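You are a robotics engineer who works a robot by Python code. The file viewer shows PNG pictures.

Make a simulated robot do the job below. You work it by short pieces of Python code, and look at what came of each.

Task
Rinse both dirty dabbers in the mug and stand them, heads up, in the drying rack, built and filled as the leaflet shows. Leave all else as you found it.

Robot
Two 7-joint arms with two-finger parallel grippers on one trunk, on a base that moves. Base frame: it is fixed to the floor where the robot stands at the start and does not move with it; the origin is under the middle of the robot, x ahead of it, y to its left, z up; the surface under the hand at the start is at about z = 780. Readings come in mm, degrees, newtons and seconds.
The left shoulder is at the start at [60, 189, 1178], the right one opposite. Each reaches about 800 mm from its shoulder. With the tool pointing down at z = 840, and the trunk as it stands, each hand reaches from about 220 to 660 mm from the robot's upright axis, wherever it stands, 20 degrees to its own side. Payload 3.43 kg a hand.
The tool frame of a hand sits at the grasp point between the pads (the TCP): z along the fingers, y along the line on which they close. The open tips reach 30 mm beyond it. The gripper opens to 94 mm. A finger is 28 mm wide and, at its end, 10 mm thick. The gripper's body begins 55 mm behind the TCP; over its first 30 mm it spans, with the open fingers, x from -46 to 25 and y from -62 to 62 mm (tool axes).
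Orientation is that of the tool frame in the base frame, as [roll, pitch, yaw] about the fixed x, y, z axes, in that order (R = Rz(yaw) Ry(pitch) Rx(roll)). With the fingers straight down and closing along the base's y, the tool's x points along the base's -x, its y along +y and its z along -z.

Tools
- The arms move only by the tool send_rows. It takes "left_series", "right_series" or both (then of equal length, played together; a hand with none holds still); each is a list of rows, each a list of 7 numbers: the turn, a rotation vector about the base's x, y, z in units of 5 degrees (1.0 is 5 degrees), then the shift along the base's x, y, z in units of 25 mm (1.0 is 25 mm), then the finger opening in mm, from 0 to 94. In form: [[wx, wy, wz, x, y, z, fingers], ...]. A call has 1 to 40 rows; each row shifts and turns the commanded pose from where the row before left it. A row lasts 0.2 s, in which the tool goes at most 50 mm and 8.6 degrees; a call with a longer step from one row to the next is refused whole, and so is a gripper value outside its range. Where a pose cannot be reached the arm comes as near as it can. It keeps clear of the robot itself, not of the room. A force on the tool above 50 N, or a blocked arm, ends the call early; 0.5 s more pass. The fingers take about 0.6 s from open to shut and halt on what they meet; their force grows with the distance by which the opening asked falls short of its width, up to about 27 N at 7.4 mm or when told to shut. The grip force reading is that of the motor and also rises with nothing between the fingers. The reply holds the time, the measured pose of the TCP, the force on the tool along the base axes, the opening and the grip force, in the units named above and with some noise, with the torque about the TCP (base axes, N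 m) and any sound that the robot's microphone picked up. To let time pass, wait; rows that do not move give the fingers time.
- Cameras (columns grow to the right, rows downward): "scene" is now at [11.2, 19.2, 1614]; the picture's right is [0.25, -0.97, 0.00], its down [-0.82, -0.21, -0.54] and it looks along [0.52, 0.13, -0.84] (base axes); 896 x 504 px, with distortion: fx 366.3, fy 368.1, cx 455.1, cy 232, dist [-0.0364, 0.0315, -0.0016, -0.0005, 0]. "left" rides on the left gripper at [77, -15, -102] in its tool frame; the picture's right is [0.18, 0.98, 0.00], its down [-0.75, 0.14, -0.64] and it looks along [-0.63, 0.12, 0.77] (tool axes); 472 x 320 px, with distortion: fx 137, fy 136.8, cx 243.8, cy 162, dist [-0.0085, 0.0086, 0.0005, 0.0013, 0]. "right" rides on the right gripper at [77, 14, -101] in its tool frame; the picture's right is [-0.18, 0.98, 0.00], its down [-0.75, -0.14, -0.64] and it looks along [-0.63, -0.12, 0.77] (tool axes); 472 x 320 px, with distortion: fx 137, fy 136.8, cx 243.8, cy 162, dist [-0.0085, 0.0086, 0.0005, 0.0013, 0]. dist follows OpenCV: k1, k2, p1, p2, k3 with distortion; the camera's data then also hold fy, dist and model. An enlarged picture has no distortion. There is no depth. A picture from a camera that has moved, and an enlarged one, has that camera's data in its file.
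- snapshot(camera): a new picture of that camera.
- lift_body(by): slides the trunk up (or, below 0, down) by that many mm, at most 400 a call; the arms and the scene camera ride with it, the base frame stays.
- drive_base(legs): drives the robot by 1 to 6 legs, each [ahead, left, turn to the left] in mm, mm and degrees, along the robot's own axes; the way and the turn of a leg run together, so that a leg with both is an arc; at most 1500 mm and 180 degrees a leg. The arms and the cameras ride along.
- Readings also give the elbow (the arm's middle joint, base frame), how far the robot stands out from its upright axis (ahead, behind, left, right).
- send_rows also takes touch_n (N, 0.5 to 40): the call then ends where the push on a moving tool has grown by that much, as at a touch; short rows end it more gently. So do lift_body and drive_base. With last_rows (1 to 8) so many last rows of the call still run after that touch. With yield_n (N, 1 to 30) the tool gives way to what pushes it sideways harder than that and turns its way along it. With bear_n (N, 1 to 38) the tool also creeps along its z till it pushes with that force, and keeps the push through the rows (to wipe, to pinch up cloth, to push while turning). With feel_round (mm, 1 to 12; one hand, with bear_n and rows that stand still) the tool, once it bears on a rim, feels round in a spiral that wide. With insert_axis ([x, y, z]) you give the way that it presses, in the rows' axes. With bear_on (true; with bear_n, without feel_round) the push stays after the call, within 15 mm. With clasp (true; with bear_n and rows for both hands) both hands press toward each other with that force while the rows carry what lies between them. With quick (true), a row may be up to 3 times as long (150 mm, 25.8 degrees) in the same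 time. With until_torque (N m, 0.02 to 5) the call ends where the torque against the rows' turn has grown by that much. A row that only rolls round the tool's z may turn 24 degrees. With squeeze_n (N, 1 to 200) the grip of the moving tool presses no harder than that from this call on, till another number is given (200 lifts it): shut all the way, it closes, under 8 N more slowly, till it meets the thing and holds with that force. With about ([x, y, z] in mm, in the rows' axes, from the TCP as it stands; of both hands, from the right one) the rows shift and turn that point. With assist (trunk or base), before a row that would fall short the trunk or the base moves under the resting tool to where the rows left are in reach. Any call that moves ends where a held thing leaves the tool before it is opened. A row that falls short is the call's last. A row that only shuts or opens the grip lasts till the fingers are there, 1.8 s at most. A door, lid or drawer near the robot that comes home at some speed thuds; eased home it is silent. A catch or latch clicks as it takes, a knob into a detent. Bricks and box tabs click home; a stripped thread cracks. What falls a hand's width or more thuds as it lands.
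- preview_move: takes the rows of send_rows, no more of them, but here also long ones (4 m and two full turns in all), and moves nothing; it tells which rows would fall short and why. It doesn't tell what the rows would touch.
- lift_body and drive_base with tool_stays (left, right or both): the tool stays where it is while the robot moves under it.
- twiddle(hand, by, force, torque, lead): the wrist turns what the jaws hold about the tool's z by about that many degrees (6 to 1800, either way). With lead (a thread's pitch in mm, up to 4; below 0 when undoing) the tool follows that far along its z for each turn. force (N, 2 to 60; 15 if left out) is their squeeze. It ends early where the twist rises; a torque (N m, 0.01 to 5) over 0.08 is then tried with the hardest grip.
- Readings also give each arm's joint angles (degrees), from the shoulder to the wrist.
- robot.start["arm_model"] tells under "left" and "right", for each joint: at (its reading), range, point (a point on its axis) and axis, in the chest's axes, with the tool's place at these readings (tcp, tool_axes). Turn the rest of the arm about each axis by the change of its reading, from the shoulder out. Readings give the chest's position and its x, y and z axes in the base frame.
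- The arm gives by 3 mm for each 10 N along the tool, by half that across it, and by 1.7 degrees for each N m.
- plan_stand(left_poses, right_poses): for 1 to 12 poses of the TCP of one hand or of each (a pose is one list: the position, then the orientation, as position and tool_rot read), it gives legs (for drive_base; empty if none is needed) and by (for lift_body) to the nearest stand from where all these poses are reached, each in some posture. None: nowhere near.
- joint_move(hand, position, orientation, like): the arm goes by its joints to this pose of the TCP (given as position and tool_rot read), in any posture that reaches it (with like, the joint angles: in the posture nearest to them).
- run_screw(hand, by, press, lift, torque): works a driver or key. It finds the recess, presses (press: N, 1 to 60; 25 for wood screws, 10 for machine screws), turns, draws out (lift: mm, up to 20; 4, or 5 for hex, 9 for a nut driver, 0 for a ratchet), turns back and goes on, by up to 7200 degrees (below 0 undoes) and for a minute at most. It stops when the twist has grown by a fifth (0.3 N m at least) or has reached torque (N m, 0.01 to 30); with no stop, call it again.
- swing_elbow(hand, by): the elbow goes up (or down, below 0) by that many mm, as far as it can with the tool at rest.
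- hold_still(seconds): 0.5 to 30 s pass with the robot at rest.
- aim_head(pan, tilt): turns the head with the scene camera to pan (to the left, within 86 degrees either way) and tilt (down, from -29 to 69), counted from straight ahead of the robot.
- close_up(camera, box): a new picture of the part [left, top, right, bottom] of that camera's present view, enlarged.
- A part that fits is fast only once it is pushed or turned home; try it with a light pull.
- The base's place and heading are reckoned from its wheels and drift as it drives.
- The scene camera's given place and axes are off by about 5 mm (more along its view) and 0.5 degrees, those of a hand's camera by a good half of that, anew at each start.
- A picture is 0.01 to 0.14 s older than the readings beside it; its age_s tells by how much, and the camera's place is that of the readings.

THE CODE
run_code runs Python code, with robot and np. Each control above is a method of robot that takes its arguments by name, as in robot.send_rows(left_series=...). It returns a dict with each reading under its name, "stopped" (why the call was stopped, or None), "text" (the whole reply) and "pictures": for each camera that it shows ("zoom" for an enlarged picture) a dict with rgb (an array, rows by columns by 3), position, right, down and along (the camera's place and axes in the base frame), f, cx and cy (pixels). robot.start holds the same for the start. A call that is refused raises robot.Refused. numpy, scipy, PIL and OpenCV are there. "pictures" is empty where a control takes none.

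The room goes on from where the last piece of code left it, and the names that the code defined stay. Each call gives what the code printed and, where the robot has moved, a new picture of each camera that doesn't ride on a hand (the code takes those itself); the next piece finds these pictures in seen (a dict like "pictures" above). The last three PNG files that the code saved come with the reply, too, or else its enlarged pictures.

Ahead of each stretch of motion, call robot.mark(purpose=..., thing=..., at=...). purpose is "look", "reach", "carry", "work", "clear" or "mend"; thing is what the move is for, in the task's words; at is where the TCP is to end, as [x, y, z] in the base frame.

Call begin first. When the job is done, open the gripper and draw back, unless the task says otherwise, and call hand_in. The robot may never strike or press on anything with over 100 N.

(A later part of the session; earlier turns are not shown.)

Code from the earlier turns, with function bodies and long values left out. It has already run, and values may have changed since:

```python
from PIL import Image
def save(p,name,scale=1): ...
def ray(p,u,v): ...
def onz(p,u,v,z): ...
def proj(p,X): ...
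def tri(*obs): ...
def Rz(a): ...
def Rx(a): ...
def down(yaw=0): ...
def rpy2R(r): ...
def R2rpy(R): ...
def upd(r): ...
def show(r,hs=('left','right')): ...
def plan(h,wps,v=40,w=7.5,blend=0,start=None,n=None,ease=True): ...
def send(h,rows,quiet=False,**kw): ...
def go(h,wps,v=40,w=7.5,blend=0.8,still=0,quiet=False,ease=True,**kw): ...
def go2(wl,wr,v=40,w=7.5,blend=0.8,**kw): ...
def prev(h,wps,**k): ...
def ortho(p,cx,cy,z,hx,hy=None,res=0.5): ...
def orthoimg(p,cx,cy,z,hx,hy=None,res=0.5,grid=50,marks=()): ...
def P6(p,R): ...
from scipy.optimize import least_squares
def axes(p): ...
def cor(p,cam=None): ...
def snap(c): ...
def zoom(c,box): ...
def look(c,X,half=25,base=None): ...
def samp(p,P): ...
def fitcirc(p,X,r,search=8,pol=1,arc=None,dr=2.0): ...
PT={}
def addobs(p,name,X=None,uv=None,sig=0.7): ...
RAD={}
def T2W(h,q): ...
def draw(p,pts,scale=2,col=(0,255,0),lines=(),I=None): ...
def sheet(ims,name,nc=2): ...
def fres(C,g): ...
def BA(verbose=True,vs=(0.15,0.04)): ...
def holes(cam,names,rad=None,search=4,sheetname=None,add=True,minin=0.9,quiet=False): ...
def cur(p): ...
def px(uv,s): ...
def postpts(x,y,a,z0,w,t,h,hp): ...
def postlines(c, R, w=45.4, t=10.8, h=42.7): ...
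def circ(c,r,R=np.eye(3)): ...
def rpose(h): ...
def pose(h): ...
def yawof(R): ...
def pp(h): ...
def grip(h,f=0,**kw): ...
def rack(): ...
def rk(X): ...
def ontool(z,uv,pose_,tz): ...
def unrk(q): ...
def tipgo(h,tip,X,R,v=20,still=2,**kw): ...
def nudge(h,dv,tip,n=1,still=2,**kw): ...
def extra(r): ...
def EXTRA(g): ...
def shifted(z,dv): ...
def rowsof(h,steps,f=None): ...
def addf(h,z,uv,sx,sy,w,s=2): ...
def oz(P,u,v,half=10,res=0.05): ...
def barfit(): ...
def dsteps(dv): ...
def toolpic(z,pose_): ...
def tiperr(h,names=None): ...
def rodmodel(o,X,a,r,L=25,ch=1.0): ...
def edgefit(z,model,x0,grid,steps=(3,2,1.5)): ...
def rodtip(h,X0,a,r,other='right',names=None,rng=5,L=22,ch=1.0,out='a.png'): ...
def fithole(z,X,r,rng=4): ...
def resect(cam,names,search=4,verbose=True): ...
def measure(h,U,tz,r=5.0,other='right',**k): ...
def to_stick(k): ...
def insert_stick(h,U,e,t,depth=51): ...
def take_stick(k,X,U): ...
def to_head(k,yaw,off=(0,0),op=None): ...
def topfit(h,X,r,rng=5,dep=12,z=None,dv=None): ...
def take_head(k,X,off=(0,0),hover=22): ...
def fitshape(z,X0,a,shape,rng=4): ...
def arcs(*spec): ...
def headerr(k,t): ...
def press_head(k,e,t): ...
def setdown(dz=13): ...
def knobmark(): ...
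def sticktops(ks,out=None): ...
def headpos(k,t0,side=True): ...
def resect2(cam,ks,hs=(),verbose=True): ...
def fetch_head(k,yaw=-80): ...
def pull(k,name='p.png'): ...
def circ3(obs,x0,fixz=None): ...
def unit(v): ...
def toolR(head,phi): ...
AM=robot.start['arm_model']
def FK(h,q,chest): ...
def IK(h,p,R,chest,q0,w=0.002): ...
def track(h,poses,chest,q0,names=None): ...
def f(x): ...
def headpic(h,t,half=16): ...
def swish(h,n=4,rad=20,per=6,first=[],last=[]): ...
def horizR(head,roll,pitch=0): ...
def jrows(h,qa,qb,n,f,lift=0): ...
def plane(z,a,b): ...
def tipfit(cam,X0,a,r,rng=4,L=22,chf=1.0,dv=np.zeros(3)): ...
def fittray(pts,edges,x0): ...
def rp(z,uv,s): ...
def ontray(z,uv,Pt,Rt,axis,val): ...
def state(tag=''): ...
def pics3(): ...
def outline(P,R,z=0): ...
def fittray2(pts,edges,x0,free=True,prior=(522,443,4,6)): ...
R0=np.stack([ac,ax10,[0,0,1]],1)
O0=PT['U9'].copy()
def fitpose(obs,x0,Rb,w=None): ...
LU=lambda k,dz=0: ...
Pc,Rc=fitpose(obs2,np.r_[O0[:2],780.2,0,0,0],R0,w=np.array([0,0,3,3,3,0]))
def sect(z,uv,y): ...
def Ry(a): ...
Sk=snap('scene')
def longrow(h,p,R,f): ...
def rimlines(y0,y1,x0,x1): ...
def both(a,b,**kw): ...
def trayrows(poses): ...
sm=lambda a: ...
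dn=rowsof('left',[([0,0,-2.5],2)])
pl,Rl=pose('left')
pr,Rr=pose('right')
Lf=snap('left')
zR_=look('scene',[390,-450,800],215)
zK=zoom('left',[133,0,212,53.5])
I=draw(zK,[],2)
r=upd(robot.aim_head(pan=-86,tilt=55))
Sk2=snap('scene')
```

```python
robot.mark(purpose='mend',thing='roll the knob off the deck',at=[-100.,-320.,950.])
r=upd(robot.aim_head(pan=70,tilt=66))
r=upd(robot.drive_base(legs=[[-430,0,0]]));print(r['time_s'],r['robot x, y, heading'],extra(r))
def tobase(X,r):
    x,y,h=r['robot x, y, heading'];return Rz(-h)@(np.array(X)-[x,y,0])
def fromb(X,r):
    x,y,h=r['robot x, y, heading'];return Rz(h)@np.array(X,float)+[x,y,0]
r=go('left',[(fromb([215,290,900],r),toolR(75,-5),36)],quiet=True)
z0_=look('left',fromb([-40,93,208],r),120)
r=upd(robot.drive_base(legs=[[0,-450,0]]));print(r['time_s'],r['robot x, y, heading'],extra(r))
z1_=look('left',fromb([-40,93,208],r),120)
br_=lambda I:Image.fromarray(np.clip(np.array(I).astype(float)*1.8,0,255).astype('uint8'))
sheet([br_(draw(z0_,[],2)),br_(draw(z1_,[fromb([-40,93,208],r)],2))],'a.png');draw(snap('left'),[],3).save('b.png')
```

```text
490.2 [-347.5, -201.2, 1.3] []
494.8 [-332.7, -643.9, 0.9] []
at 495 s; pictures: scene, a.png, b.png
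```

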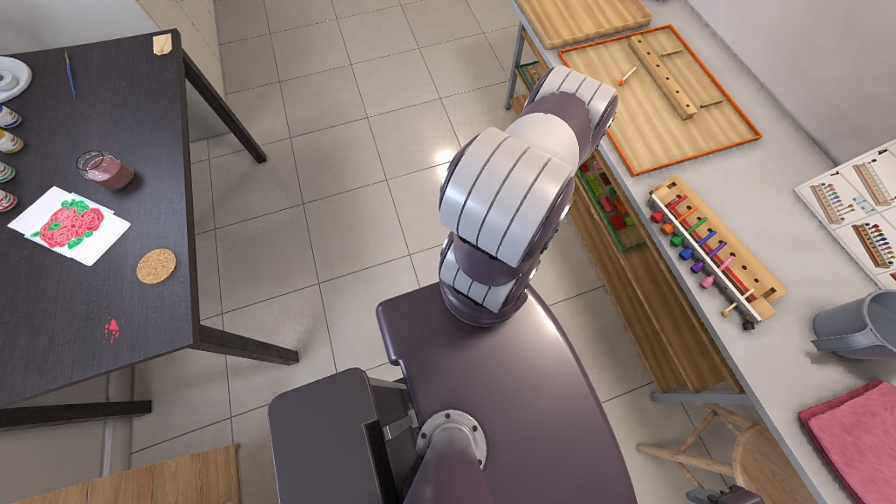

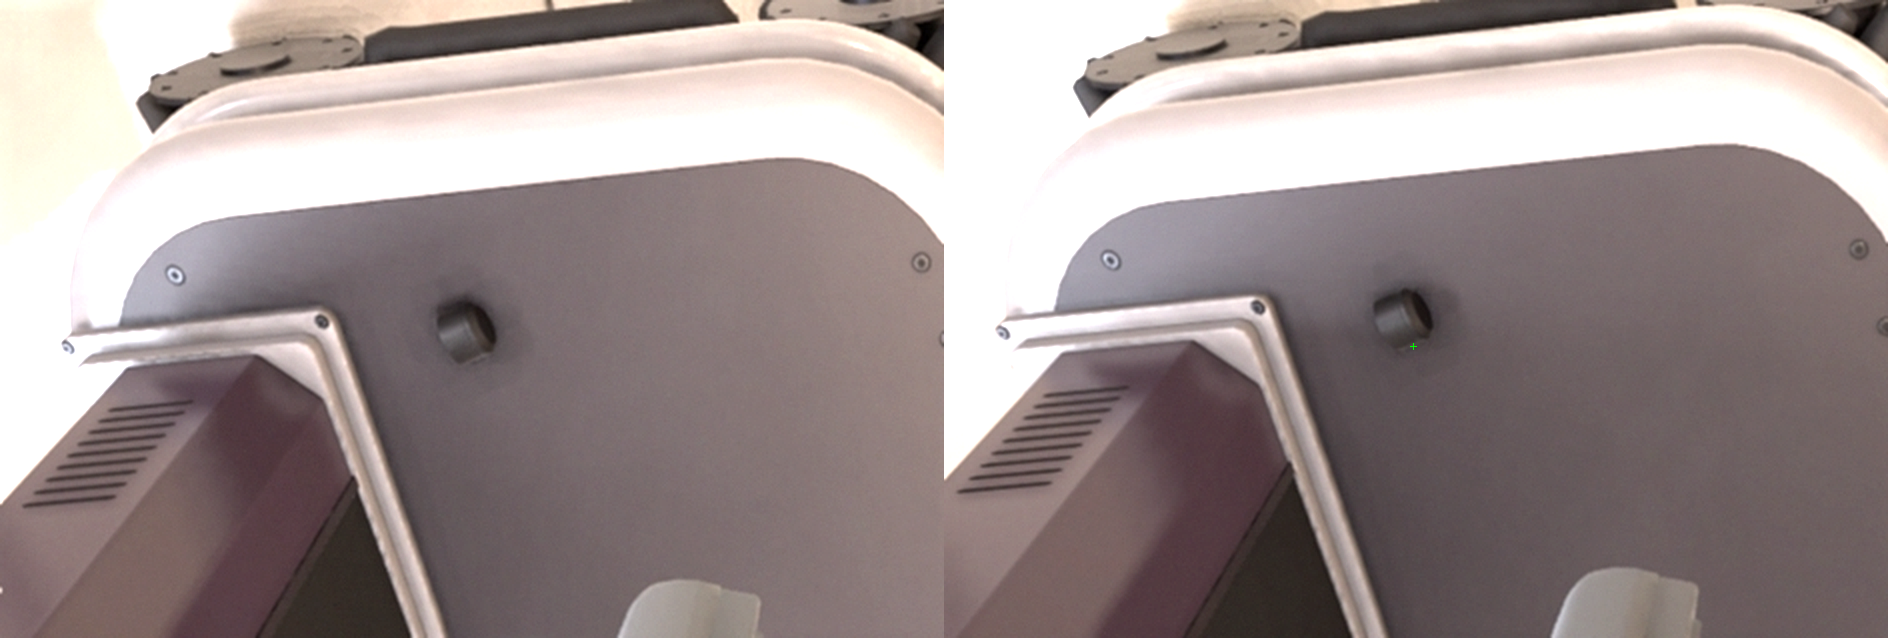

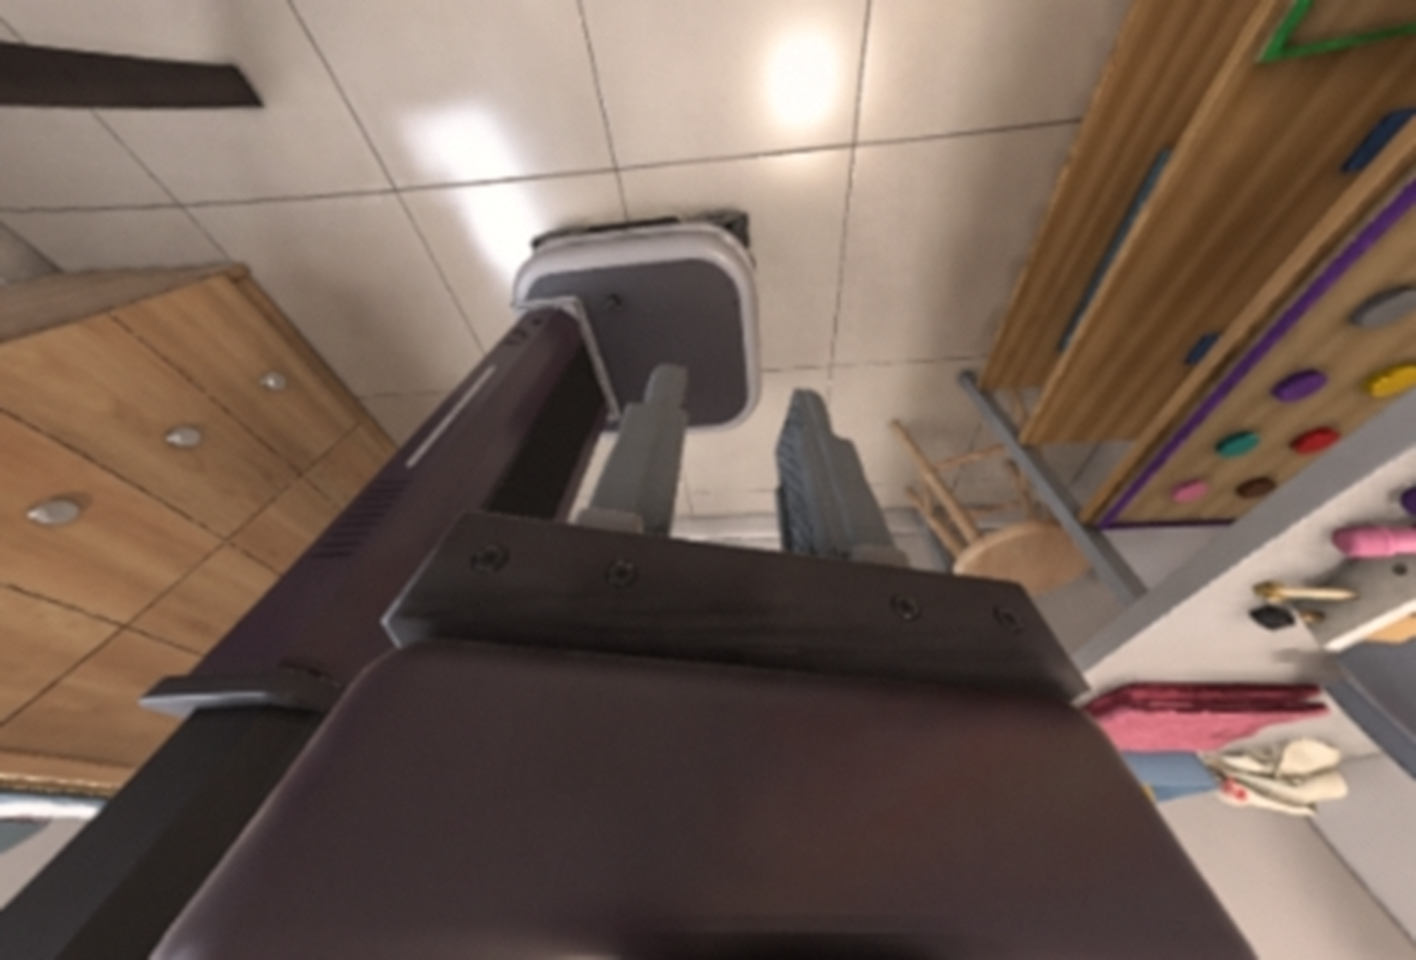

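```python
KB=tobase(onz(z1_,*px((1403-944,318),2),208),r);print('knob in robot frame',KB)
KW=fromb(KB,r);print(r['chest position'])
def okp(h,p,R):
    t=robot.preview_move(**{h+'_series':longrow(h,p,R,0)})['text'];return ('in reach' in t.split('with assist')[0]),t
for hd,phi in((-138,10),(-138,25),(-138,45),(-138,70),(-100,30)):
    R=toolR(hd,phi);lo,hi=20,140
    for k in range(5):
        m=(lo+hi)/2;ok,t=okp('left',np.r_[KW[:2],198+m]-R[:,2]*30,R)
        if ok: hi=m;tt=t
        else: lo=m
    print(hd,phi,'tip centre over deck between',lo,hi,tt[tt.find('degrees;'):][:90])
```

```text
knob in robot frame [-40.9 106.6 208. ]
[-331.3, -636.8, 1264.6]
Traceback (most recent call last):
  File "code178", line 11, in <module>
    print(hd,phi,'tip centre over deck between',lo,hi,tt[tt.find('degrees;'):][:90])
                                                      ^^
NameError: name 'tt' is not defined
at 495 s; pictures: scene
```

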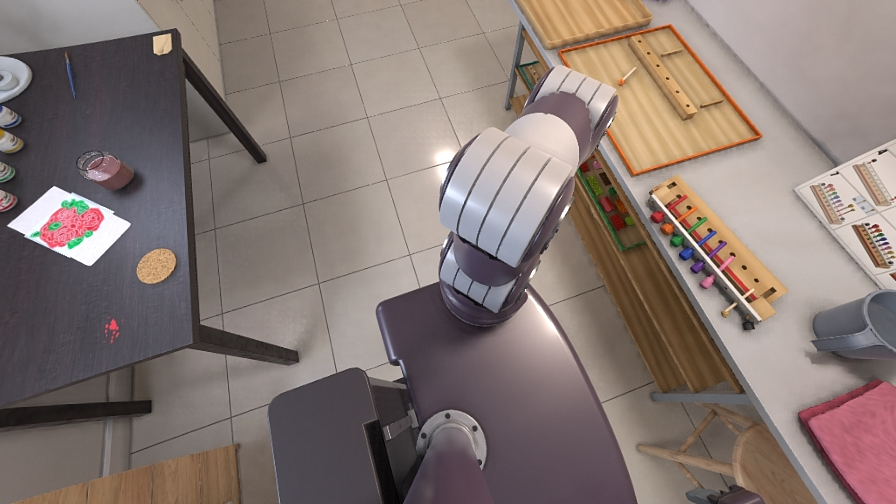

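```python
for hd,phi in((-138,25),(-138,40),(-138,55),(-138,70),(-100,40),(-170,50),(42,-40),(42,-60)):
    R=toolR(hd,phi);lo,hi=20,140;tt=''
    for k in range(5):
        m=(lo+hi)/2;ok,t=okp('left',np.r_[KW[:2],198+m]-R[:,2]*30,R)
        if ok: hi=m;tt=t
        else: lo=m
    print(hd,phi,'tip centre over deck between',lo,hi,tt[tt.find('degrees;'):][:90])
```

```text
-138 25 tip centre over deck between 53.75 57.5 degrees; the last pose is in reach with the trunk moved by -450.0 mm; with assist the robo
-138 40 tip centre over deck between 57.5 61.25 degrees; the last pose is in reach with the trunk moved by -350.0 mm; with assist the robo
-138 55 tip centre over deck between 61.25 65.0 degrees; the last pose is in reach with the trunk moved by -400.0 mm; with assist the robo
-138 70 tip centre over deck between 61.25 65.0 degrees; the last pose is in reach with the trunk moved by -450.0 mm; with assist the robo
-100 40 tip centre over deck between 136.25 140 
-170 50 tip centre over deck between 61.25 65.0 degrees; the last pose is in reach with the trunk moved by -450.0 mm; with assist the robo
42 -40 tip centre over deck between 57.5 61.25 degrees; the last pose is in reach with the trunk moved by -350.0 mm; with assist the robo
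42 -60 tip centre over deck between 61.25 65.0 degrees; the last pose is in reach with the trunk moved by -500.0 mm; with assist the robo
at 495 s; pictures: scene
```

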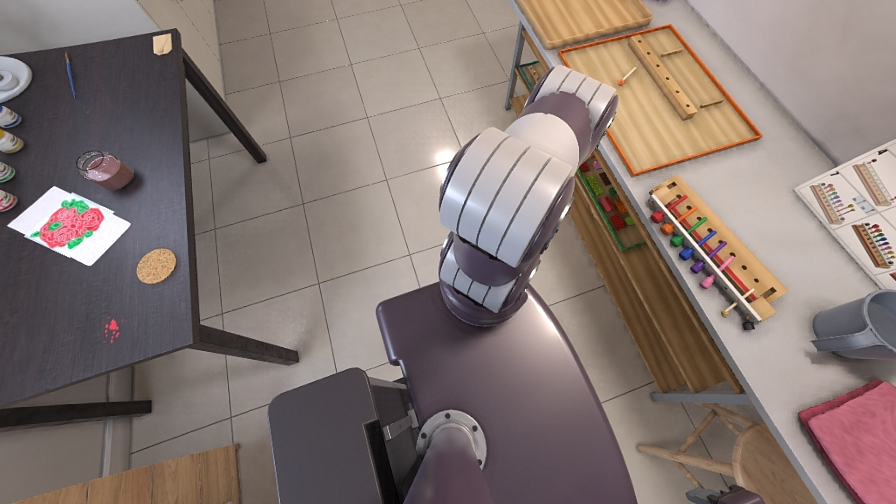

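```python
robot.mark(purpose='mend',thing='stand in front of the fallen rack',at=[240.,-710.,1000.])
r=upd(robot.aim_head(pan=0,tilt=60))
r=upd(robot.drive_base(legs=[[286,175,0]]));show(r);print(r['robot x, y, heading'],r['chest position']);ch=np.array(r['chest position'])
Sf=snap('scene');zR_=look('scene',[380,-465,800],205);draw(zR_,[Pc+Rc@LU('B1',0)*[1,1,0]+[0,0,20],Pc+Rc@(LU('B8')*[1,1,0])+[0,0,20]],2).save('b.png')
```

```text
t 499.3 stopped: None
  left [162.5, -161.6, 901.6] [-180.0, 5.1, 74.4] F [0.1, -0.4, 0.2] T [-0.01, 0.01, -0.01] w 35.7 g 0.0 J [37.5, -0.9, 96.0, 83.2, 27.1, 6.5, -171.1]
  right [246.9, -696.0, 998.9] [179.7, -0.2, 179.2] F [0.0, 0.5, 0.1] T [-0.03, 0.0, -0.03] w 36.0 g 0.0 J [13.7, 33.3, 14.8, 137.8, -2.5, -5.8, -9.7]
[-45.2, -457.6, 0.7] [-43.2, -456.0, 1263.9]
at 499 s; pictures: scene, b.png
```

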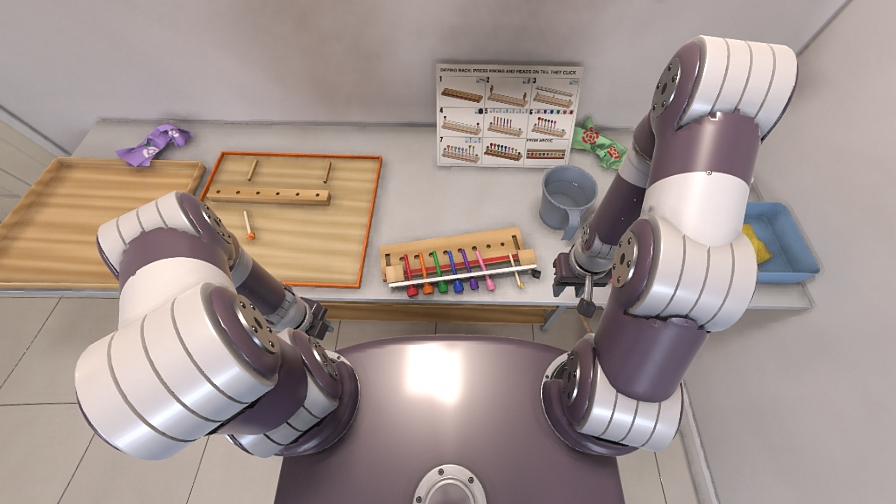

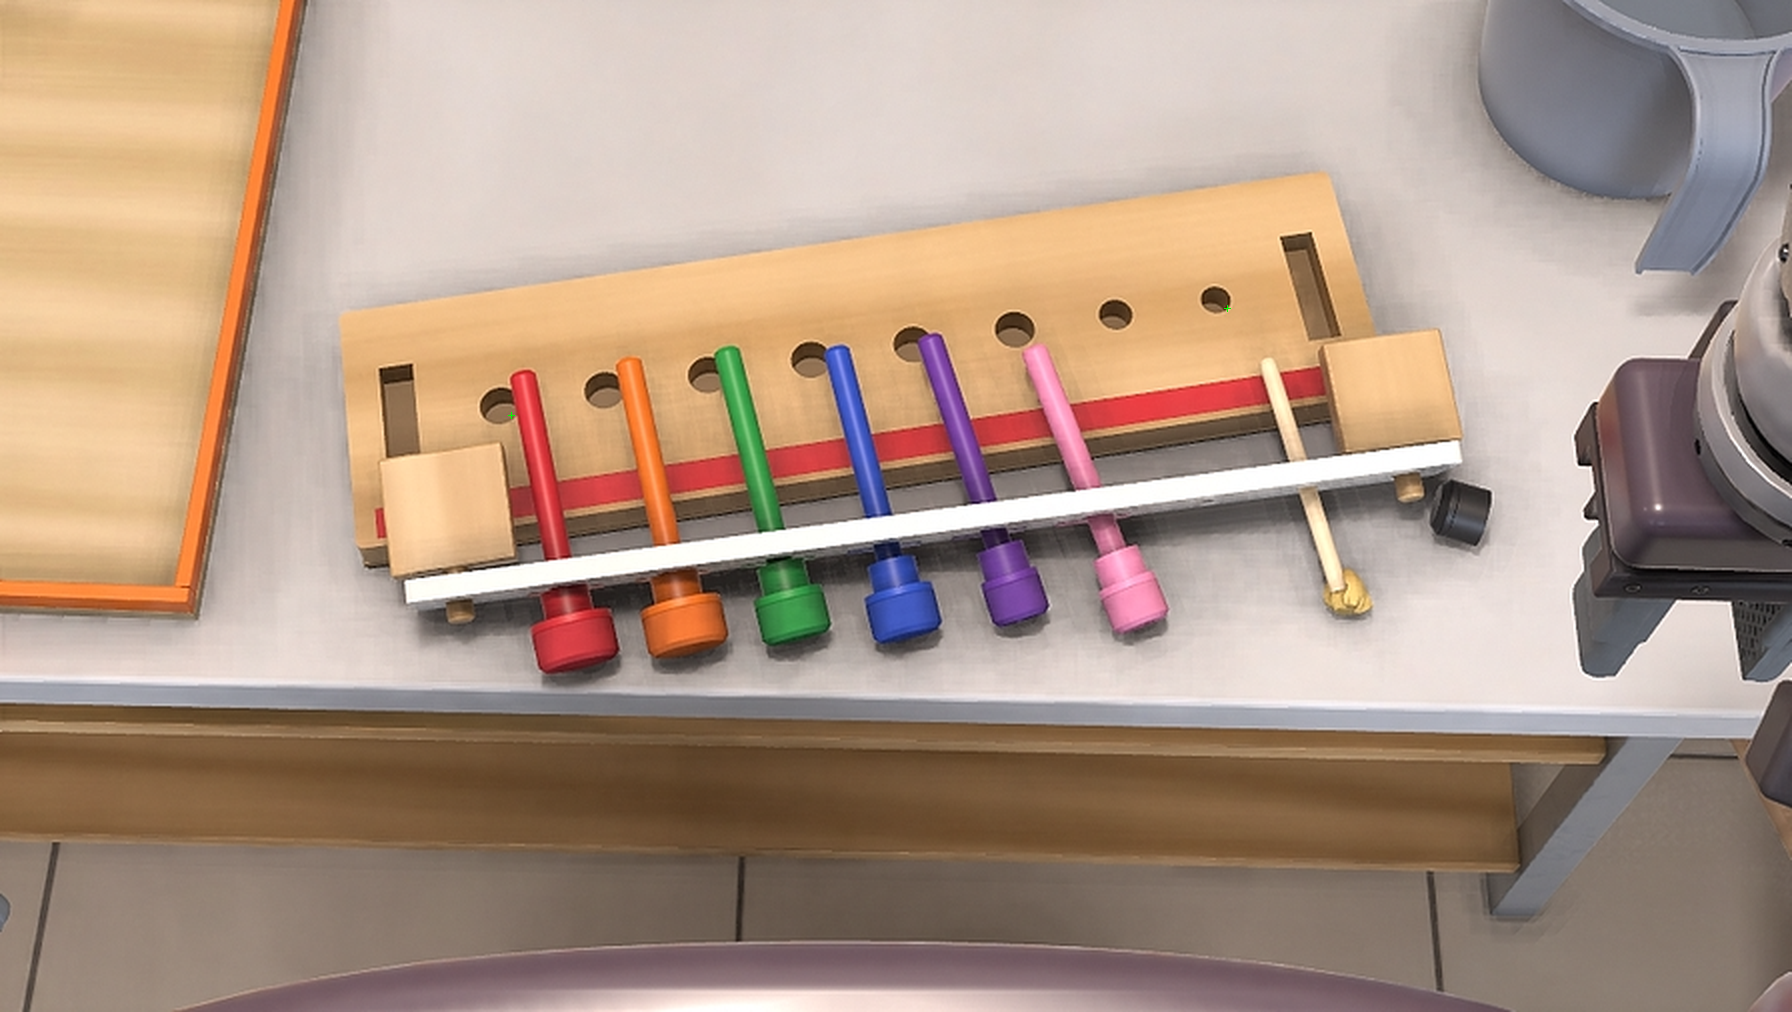

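```python
zEL=look('scene',[365,-285,805],62);zER=look('scene',[405,-645,805],62)
draw(zEL,[],1.8).save('a.png');draw(zER,[],1.8).save('b.png')
zrr=look('right',[390,-650,800],70);draw(zrr,[],3).save('c.png')
print(RAD)
```

```text
{'B1': 7.7, 'B2': 7.7, 'B3': 7.7, 'B4': 7.7, 'B5': 7.7, 'B6': 7.7, 'B7': 6.5, 'B8': 5.8, 'T0': 5.5, 'T1': 5.9, 'T2': 5.9, 'T3': 5.9, 'T4': 5.9, 'T5': 5.9, 'T6': 5.9, 'T7': 4.7, 'T8': 4.0, 'T9': 5.5, 'U0': 5.5, 'U1': 5.9, 'U2': 5.9, 'U3': 5.9, 'U4': 5.9, 'U5': 5.9, 'U6': 5.9, 'U7': 4.7, 'U8': 4.0, 'U9': 5.5}
at 499 s; pictures: a.png, b.png, c.png
```

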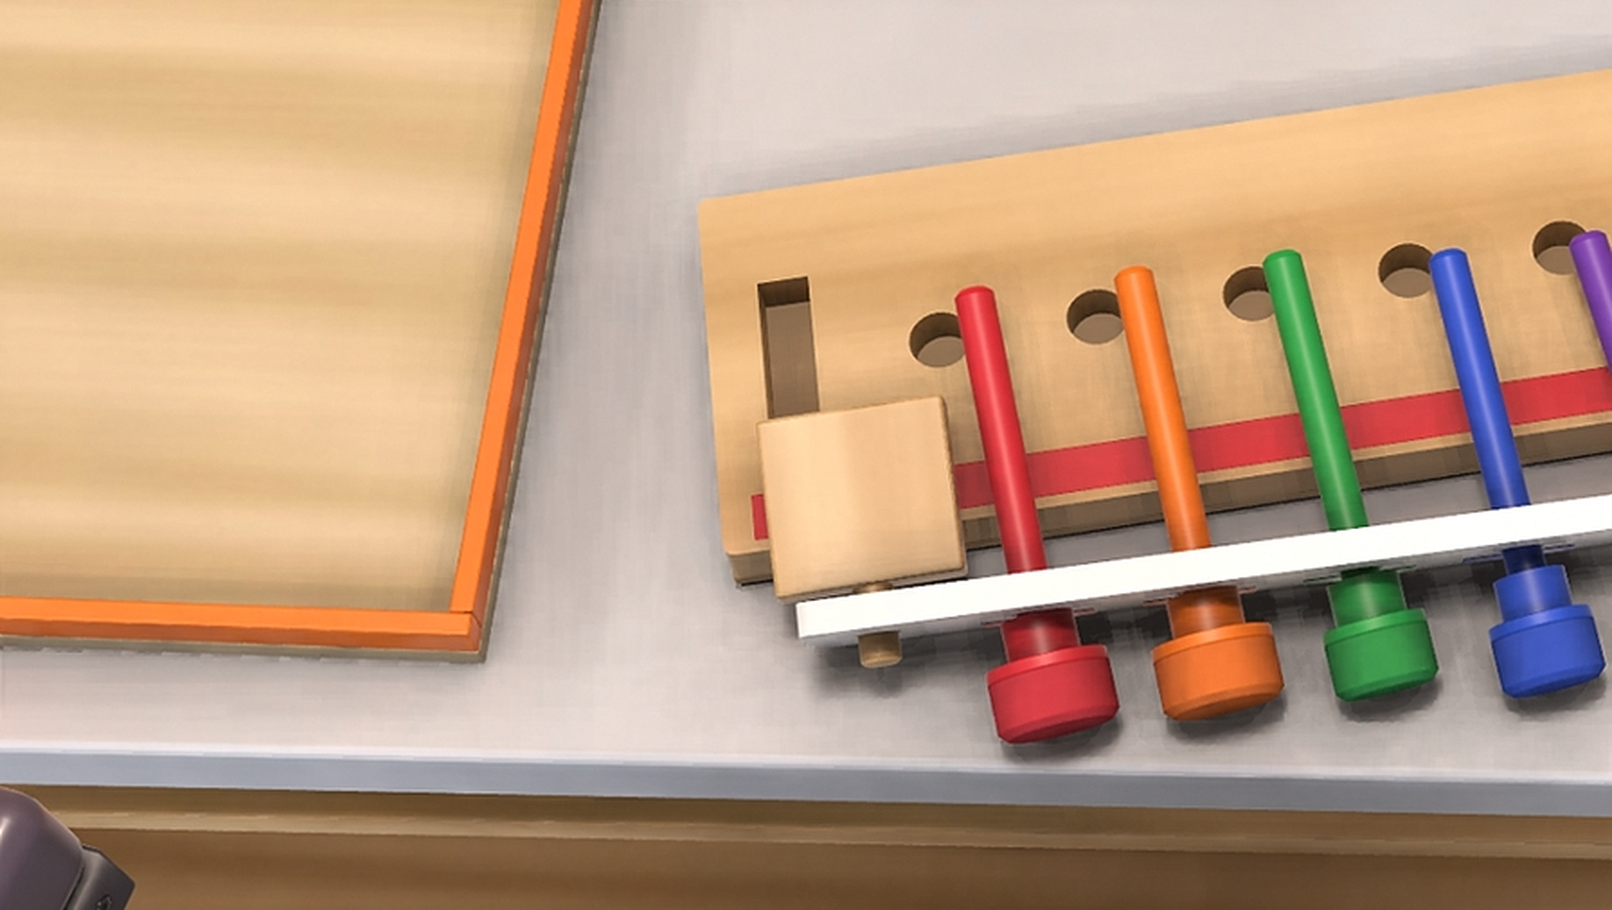

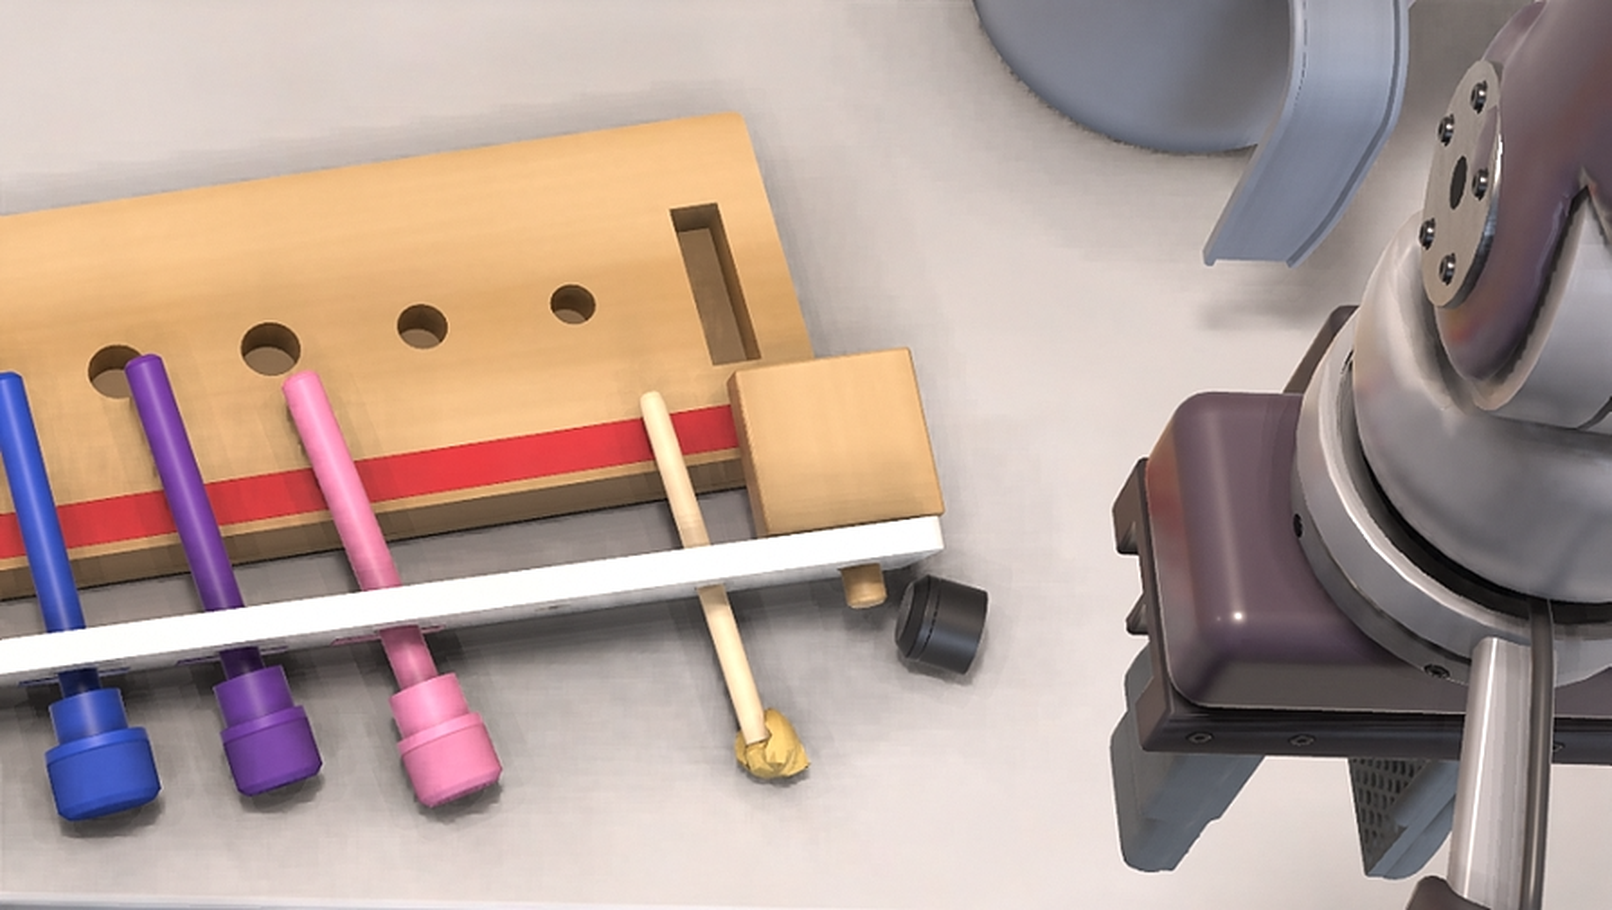

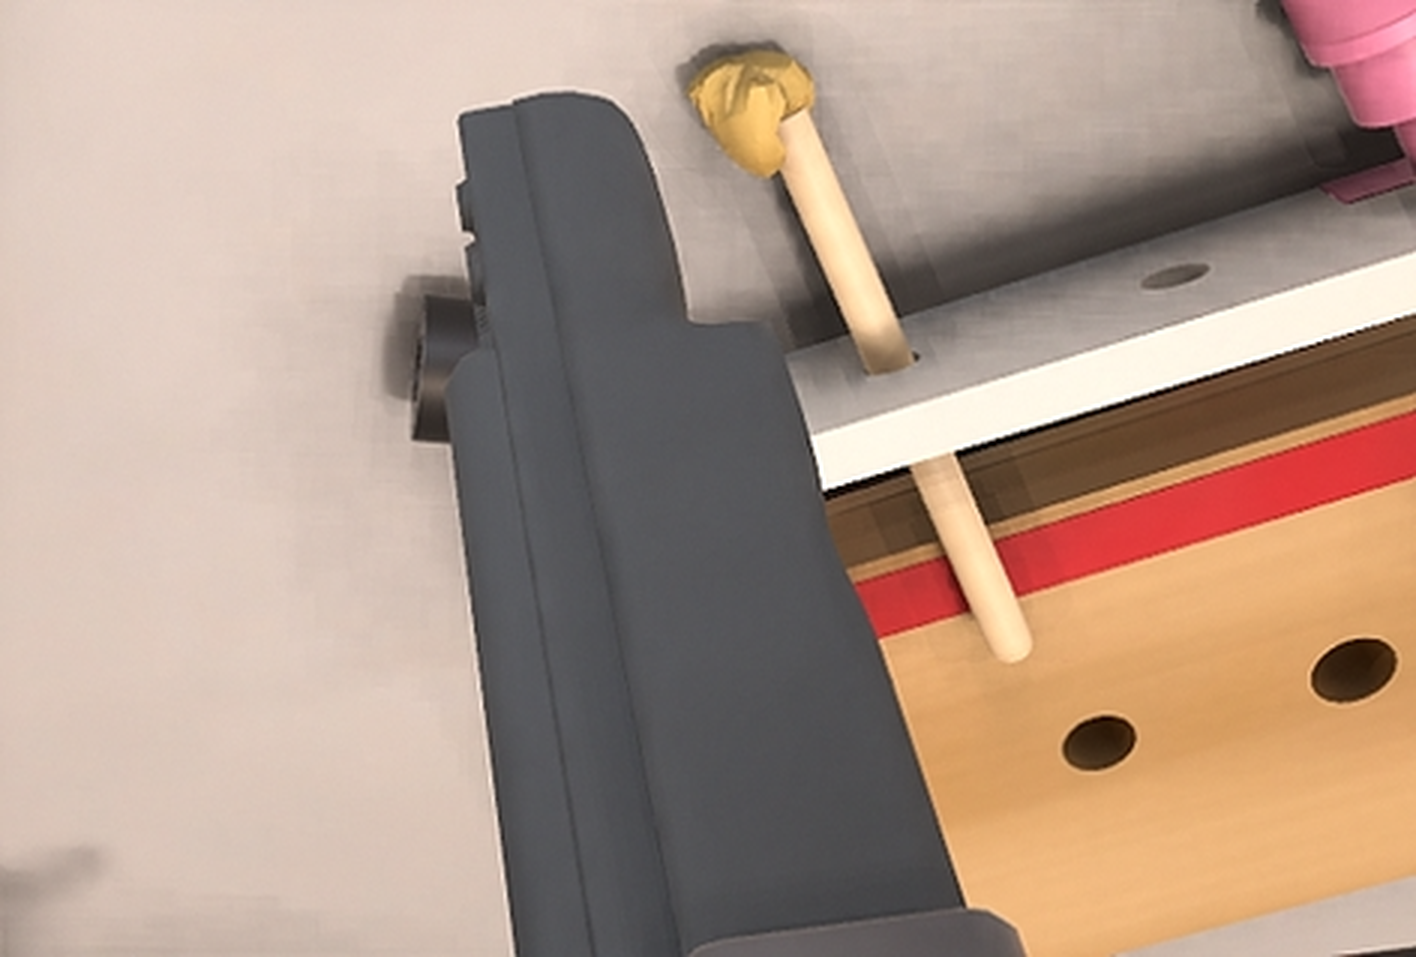

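```python
PT_old={k:v.copy() for k,v in PT.items()}
LOC={k:R0.T@(PT_old[k]-O0)+[0,0,838.1] for k in PT_old if k[0] in 'BU' or k in('PL','PR')}
obs={}
for k,(z,uv) in {'B1':(zEL,(938,340)),'B2':(zEL,(1096,316)),'B3':(zEL,(1252,293)),'B4':(zEL,(1407,270)),'B6':(zER,(270,349)),'B7':(zER,(422,326)),'B8':(zER,(573,304))}.items():
    X=onz(z,*px(uv,1.8),800.2)
    if k in('B6','B7','B8'): X,inl=fithole(z,X,RAD[k],1.5)
    obs[k]=X
def reg(obs):
    ks=list(obs);f=lambda x:np.concatenate([(Rz(x[2])@LOC[k])[:2]+x[:2]-obs[k][:2] for k in ks]);s=least_squares(f,[450,-627,10]);print('rack',s.x,'res',abs(s.fun).max())
    for k in LOC: PT[k]=Rz(s.x[2])@LOC[k]+[s.x[0],s.x[1],0]
    return np.r_[s.x[:2],0],Rz(s.x[2])
OB,RB=reg(obs)
print({k:LOC[k] for k in('B1','B8','PL','PR','U0','U9')})
for nm,z,uvs in(('slot R',zER,[(670,209),(717,203),(761,359),(713,365)]),('slot L',zEL,[(758,283),(808,276)])):
    print(nm,[RB.T@(onz(z,*px(u,1.8),800.2)-OB) for u in uvs])
for nm,z,uvs in(('L',zEL,[(757,424),(943,396),(967,568),(779,597)]),('R',zER,[(735,372),(909,348),(944,512),(768,538)])):
    for zr,zf in((822,810),(818,808)):
        P=np.array([onz(z,*px(u,1.8),h) for u,h in zip(uvs,(zr,zr,zf,zf))]);print(nm,[RB.T@(p-OB) for p in P],'w',np.linalg.norm(P[0]-P[1]).round(1),np.linalg.norm(P[2]-P[3]).round(1),'L',np.linalg.norm(P[1]-P[2]).round(1))
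print('bar top edge',[RB.T@(onz(z,*px(u,1.8),823)-OB) for z,u in((zEL,(797,603)),(zEL,(802,638)),(zER,(937,516)),(zER,(942,549)))])
print(tri((zER,*px((652,398),1.8)),(zrr,*px((1014,650),3))))
```

```text
rack [ 454.2 -626.6   10.3] res 0.24401957737512703
{'B1': array([ -0.2, 318.1, 800.2]), 'B8': array([ -0.1,  38.1, 800.2]), 'PL': array([ -0.9, 356.5, 849. ]), 'PR': array([ -0.2,  -0.5, 849. ]), 'U0': array([ -0.1, 356. , 838.1]), 'U9': array([  0. ,   0. , 838.1])}
slot R [array([ 23.4,   6.1, 800.2]), array([ 23.2,  -6.6, 800.2]), array([-23.6,  -6.4, 800.2]), array([-23.3,   6.3, 800.2])]
slot L [array([ 23.2, 362.1, 800.2]), array([ 23.1, 349.4, 800.2])]
L [array([-26.7, 362.4, 822. ]), array([-26.6, 317. , 822. ]), array([-67.5, 316.4, 810. ]), array([-67.6, 361.9, 810. ])] w 45.5 45.5 L 42.6
L [array([-24.8, 362.9, 818. ]), array([-24.7, 317.2, 818. ]), array([-66.7, 316.6, 808. ]), array([-66.7, 362.2, 808. ])] w 45.7 45.6 L 43.2
R [array([-36.5,   7.2, 822. ]), array([-37. , -37.7, 822. ]), array([-77.4, -37.8, 810. ]), array([-77.2,   7.3, 810. ])] w 45.0 45.2 L 42.1
R [array([-34.6,   6.1, 818. ]), array([-35.1, -39.1, 818. ]), array([-76.6, -38.5, 808. ]), array([-76.3,   6.8, 808. ])] w 45.2 45.3 L 42.6
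bar top edge [array([-75.4, 356.2, 823. ]), array([-84.5, 355.7, 823. ]), array([-83.6, -31.6, 823. ]), array([-92.4, -30.4, 823. ])]
(array([ 414.1, -606.2,  812.7]), [0.0, 0.0])
at 499 s; pictures: none, as the robot has not moved
```

```python
r=robot.hold_still(seconds=0.5)
print(r['text'])
```

```text
time_s: 499.8
left_position: [162.8, -162.8, 901.0]
left_tool_rot: [-180.0, 5.1, 74.4]
left_wrist_force: [-0.2, 0.1, 0.1]
left_mean force: [-0.41, -0.09, -0.14]
left_ft_torque: [0.02, 0.01, 0.01]
left_width: 35.7
left_gripper_force: 0.1
left_joint angles: [37.5, -1.0, 96.1, 83.2, 27.1, 6.5, -171.1]
left_elbow: [132.8, -173.3, 1371.8]
right_position: [248.4, -695.9, 998.9]
right_tool_rot: [179.7, -0.2, 179.2]
right_wrist_force: [0.1, -0.4, 0.7]
right_mean force: [-0.06, -0.11, -0.01]
right_ft_torque: [0.02, -0.01, 0.0]
right_width: 36.0
right_gripper_force: 0.1
right_joint angles: [13.7, 33.3, 14.8, 137.9, -2.5, -5.8, -9.7]
right_elbow: [240.3, -694.7, 1476.3]
trunk travel left (down, up): [-836.0, 154.0]
robot x, y, heading: [-45.3, -457.6, 0.7]
stands out: [364.0, 258.0, 403.0, 298.0]
chest position: [-43.0, -456.2, 1264.4]
chest axes: [[0.9999, 0.0129, -0.001], [-0.0129, 0.9999, -0.0002], [0.001, 0.0002, 1.0]]
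head pan, tilt: [0.0, 60.0]
at 500 s; pictures: scene
```

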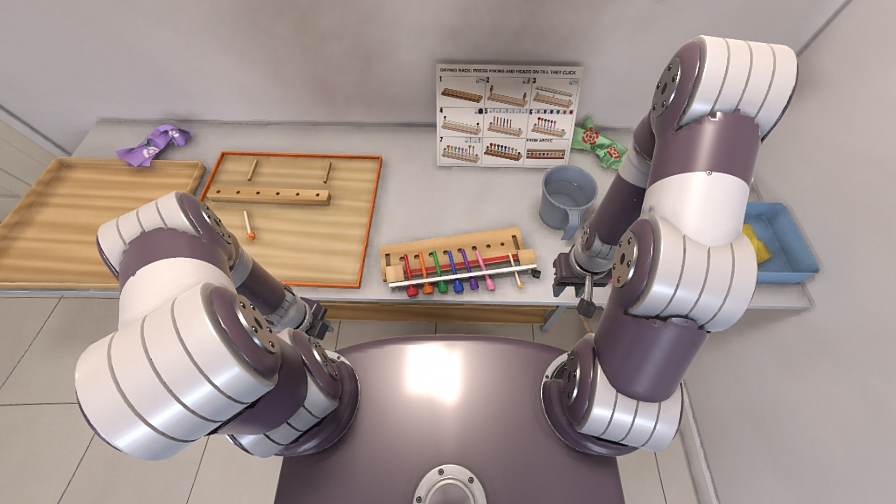

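```python
z=zoom('scene',[360,200,560,320])
```

```text
at 500 s; pictures: 2331_zoom.png
```

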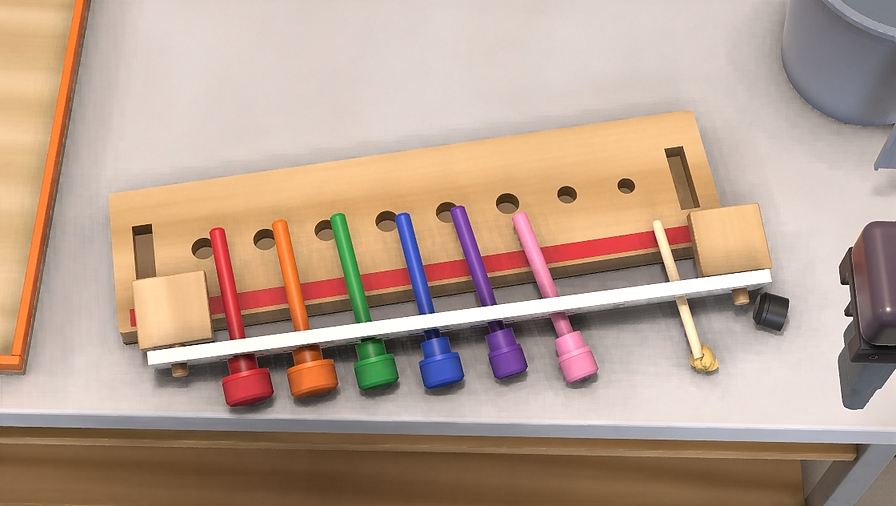

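```python
print({k:np.round(v,1).tolist() for k,v in LOC.items()})
z=zoom('scene',[430,55,590,175])
```

```text
{'B1': [-0.2, 318.1, 800.2], 'B2': [-0.2, 278.1, 800.2], 'B3': [-0.2, 238.1, 800.2], 'B4': [-0.2, 198.1, 800.2], 'B5': [-0.2, 158.1, 800.2], 'B6': [-0.2, 118.1, 800.2], 'B7': [-0.2, 78.1, 800.2], 'B8': [-0.1, 38.1, 800.2], 'PL': [-0.9, 356.5, 849.0], 'PR': [-0.2, -0.5, 849.0], 'U0': [-0.1, 356.0, 838.1], 'U1': [-0.4, 318.1, 838.1], 'U2': [-0.4, 278.1, 838.1], 'U3': [-0.3, 238.1, 838.1], 'U4': [-0.2, 198.1, 838.1], 'U5': [-0.0, 158.1, 838.1], 'U6': [0.0, 118.1, 838.1], 'U7': [1.0, 79.5, 838.1], 'U8': [1.0, 39.3, 838.1], 'U9': [0.0, 0.0, 838.1]}
at 500 s; pictures: 2332_zoom.png
```

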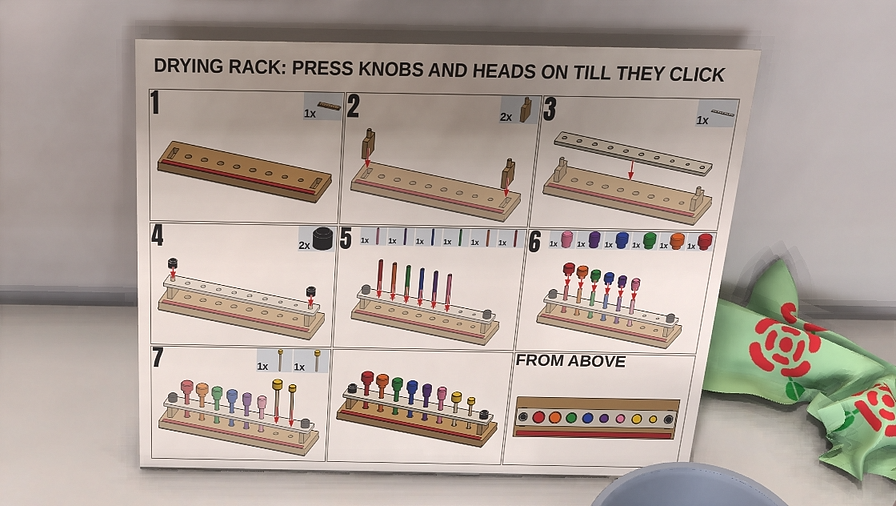

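```python
bl=snap('left');br=snap('right')
sheet([draw(bl,[],2),draw(br,[],2)],'a.png',2)
L=lambda x,y,z:OB+RB@np.array([x,y,z],float)
toL=lambda X:RB.T@(np.array(X,float)-OB)
zR1=look('right',L(-55,20,805),70,br);zS1=look('scene',L(-55,20,805),60)
draw(zR1,[],2).save('b.png');draw(zS1,[],1.8).save('c.png')
print(zR1['rgb'].shape,zR1['position'])
print({k:v['range'] for k,v in AM.items()})
```

```text
(319, 472, 3) [ 166.7 -677.6 1106.1]
{'left': [[-129.0, 129.0], [-18.0, 155.0], [-26.0, 95.0], [2.0, 147.0], [-164.0, 164.0], [-115.0, 55.0], [-172.0, 172.0]], 'right': [[-129.0, 129.0], [-18.0, 155.0], [-26.0, 95.0], [2.0, 147.0], [-164.0, 164.0], [-115.0, 55.0], [-172.0, 172.0]]}
at 500 s; pictures: a.png, b.png, c.png
```

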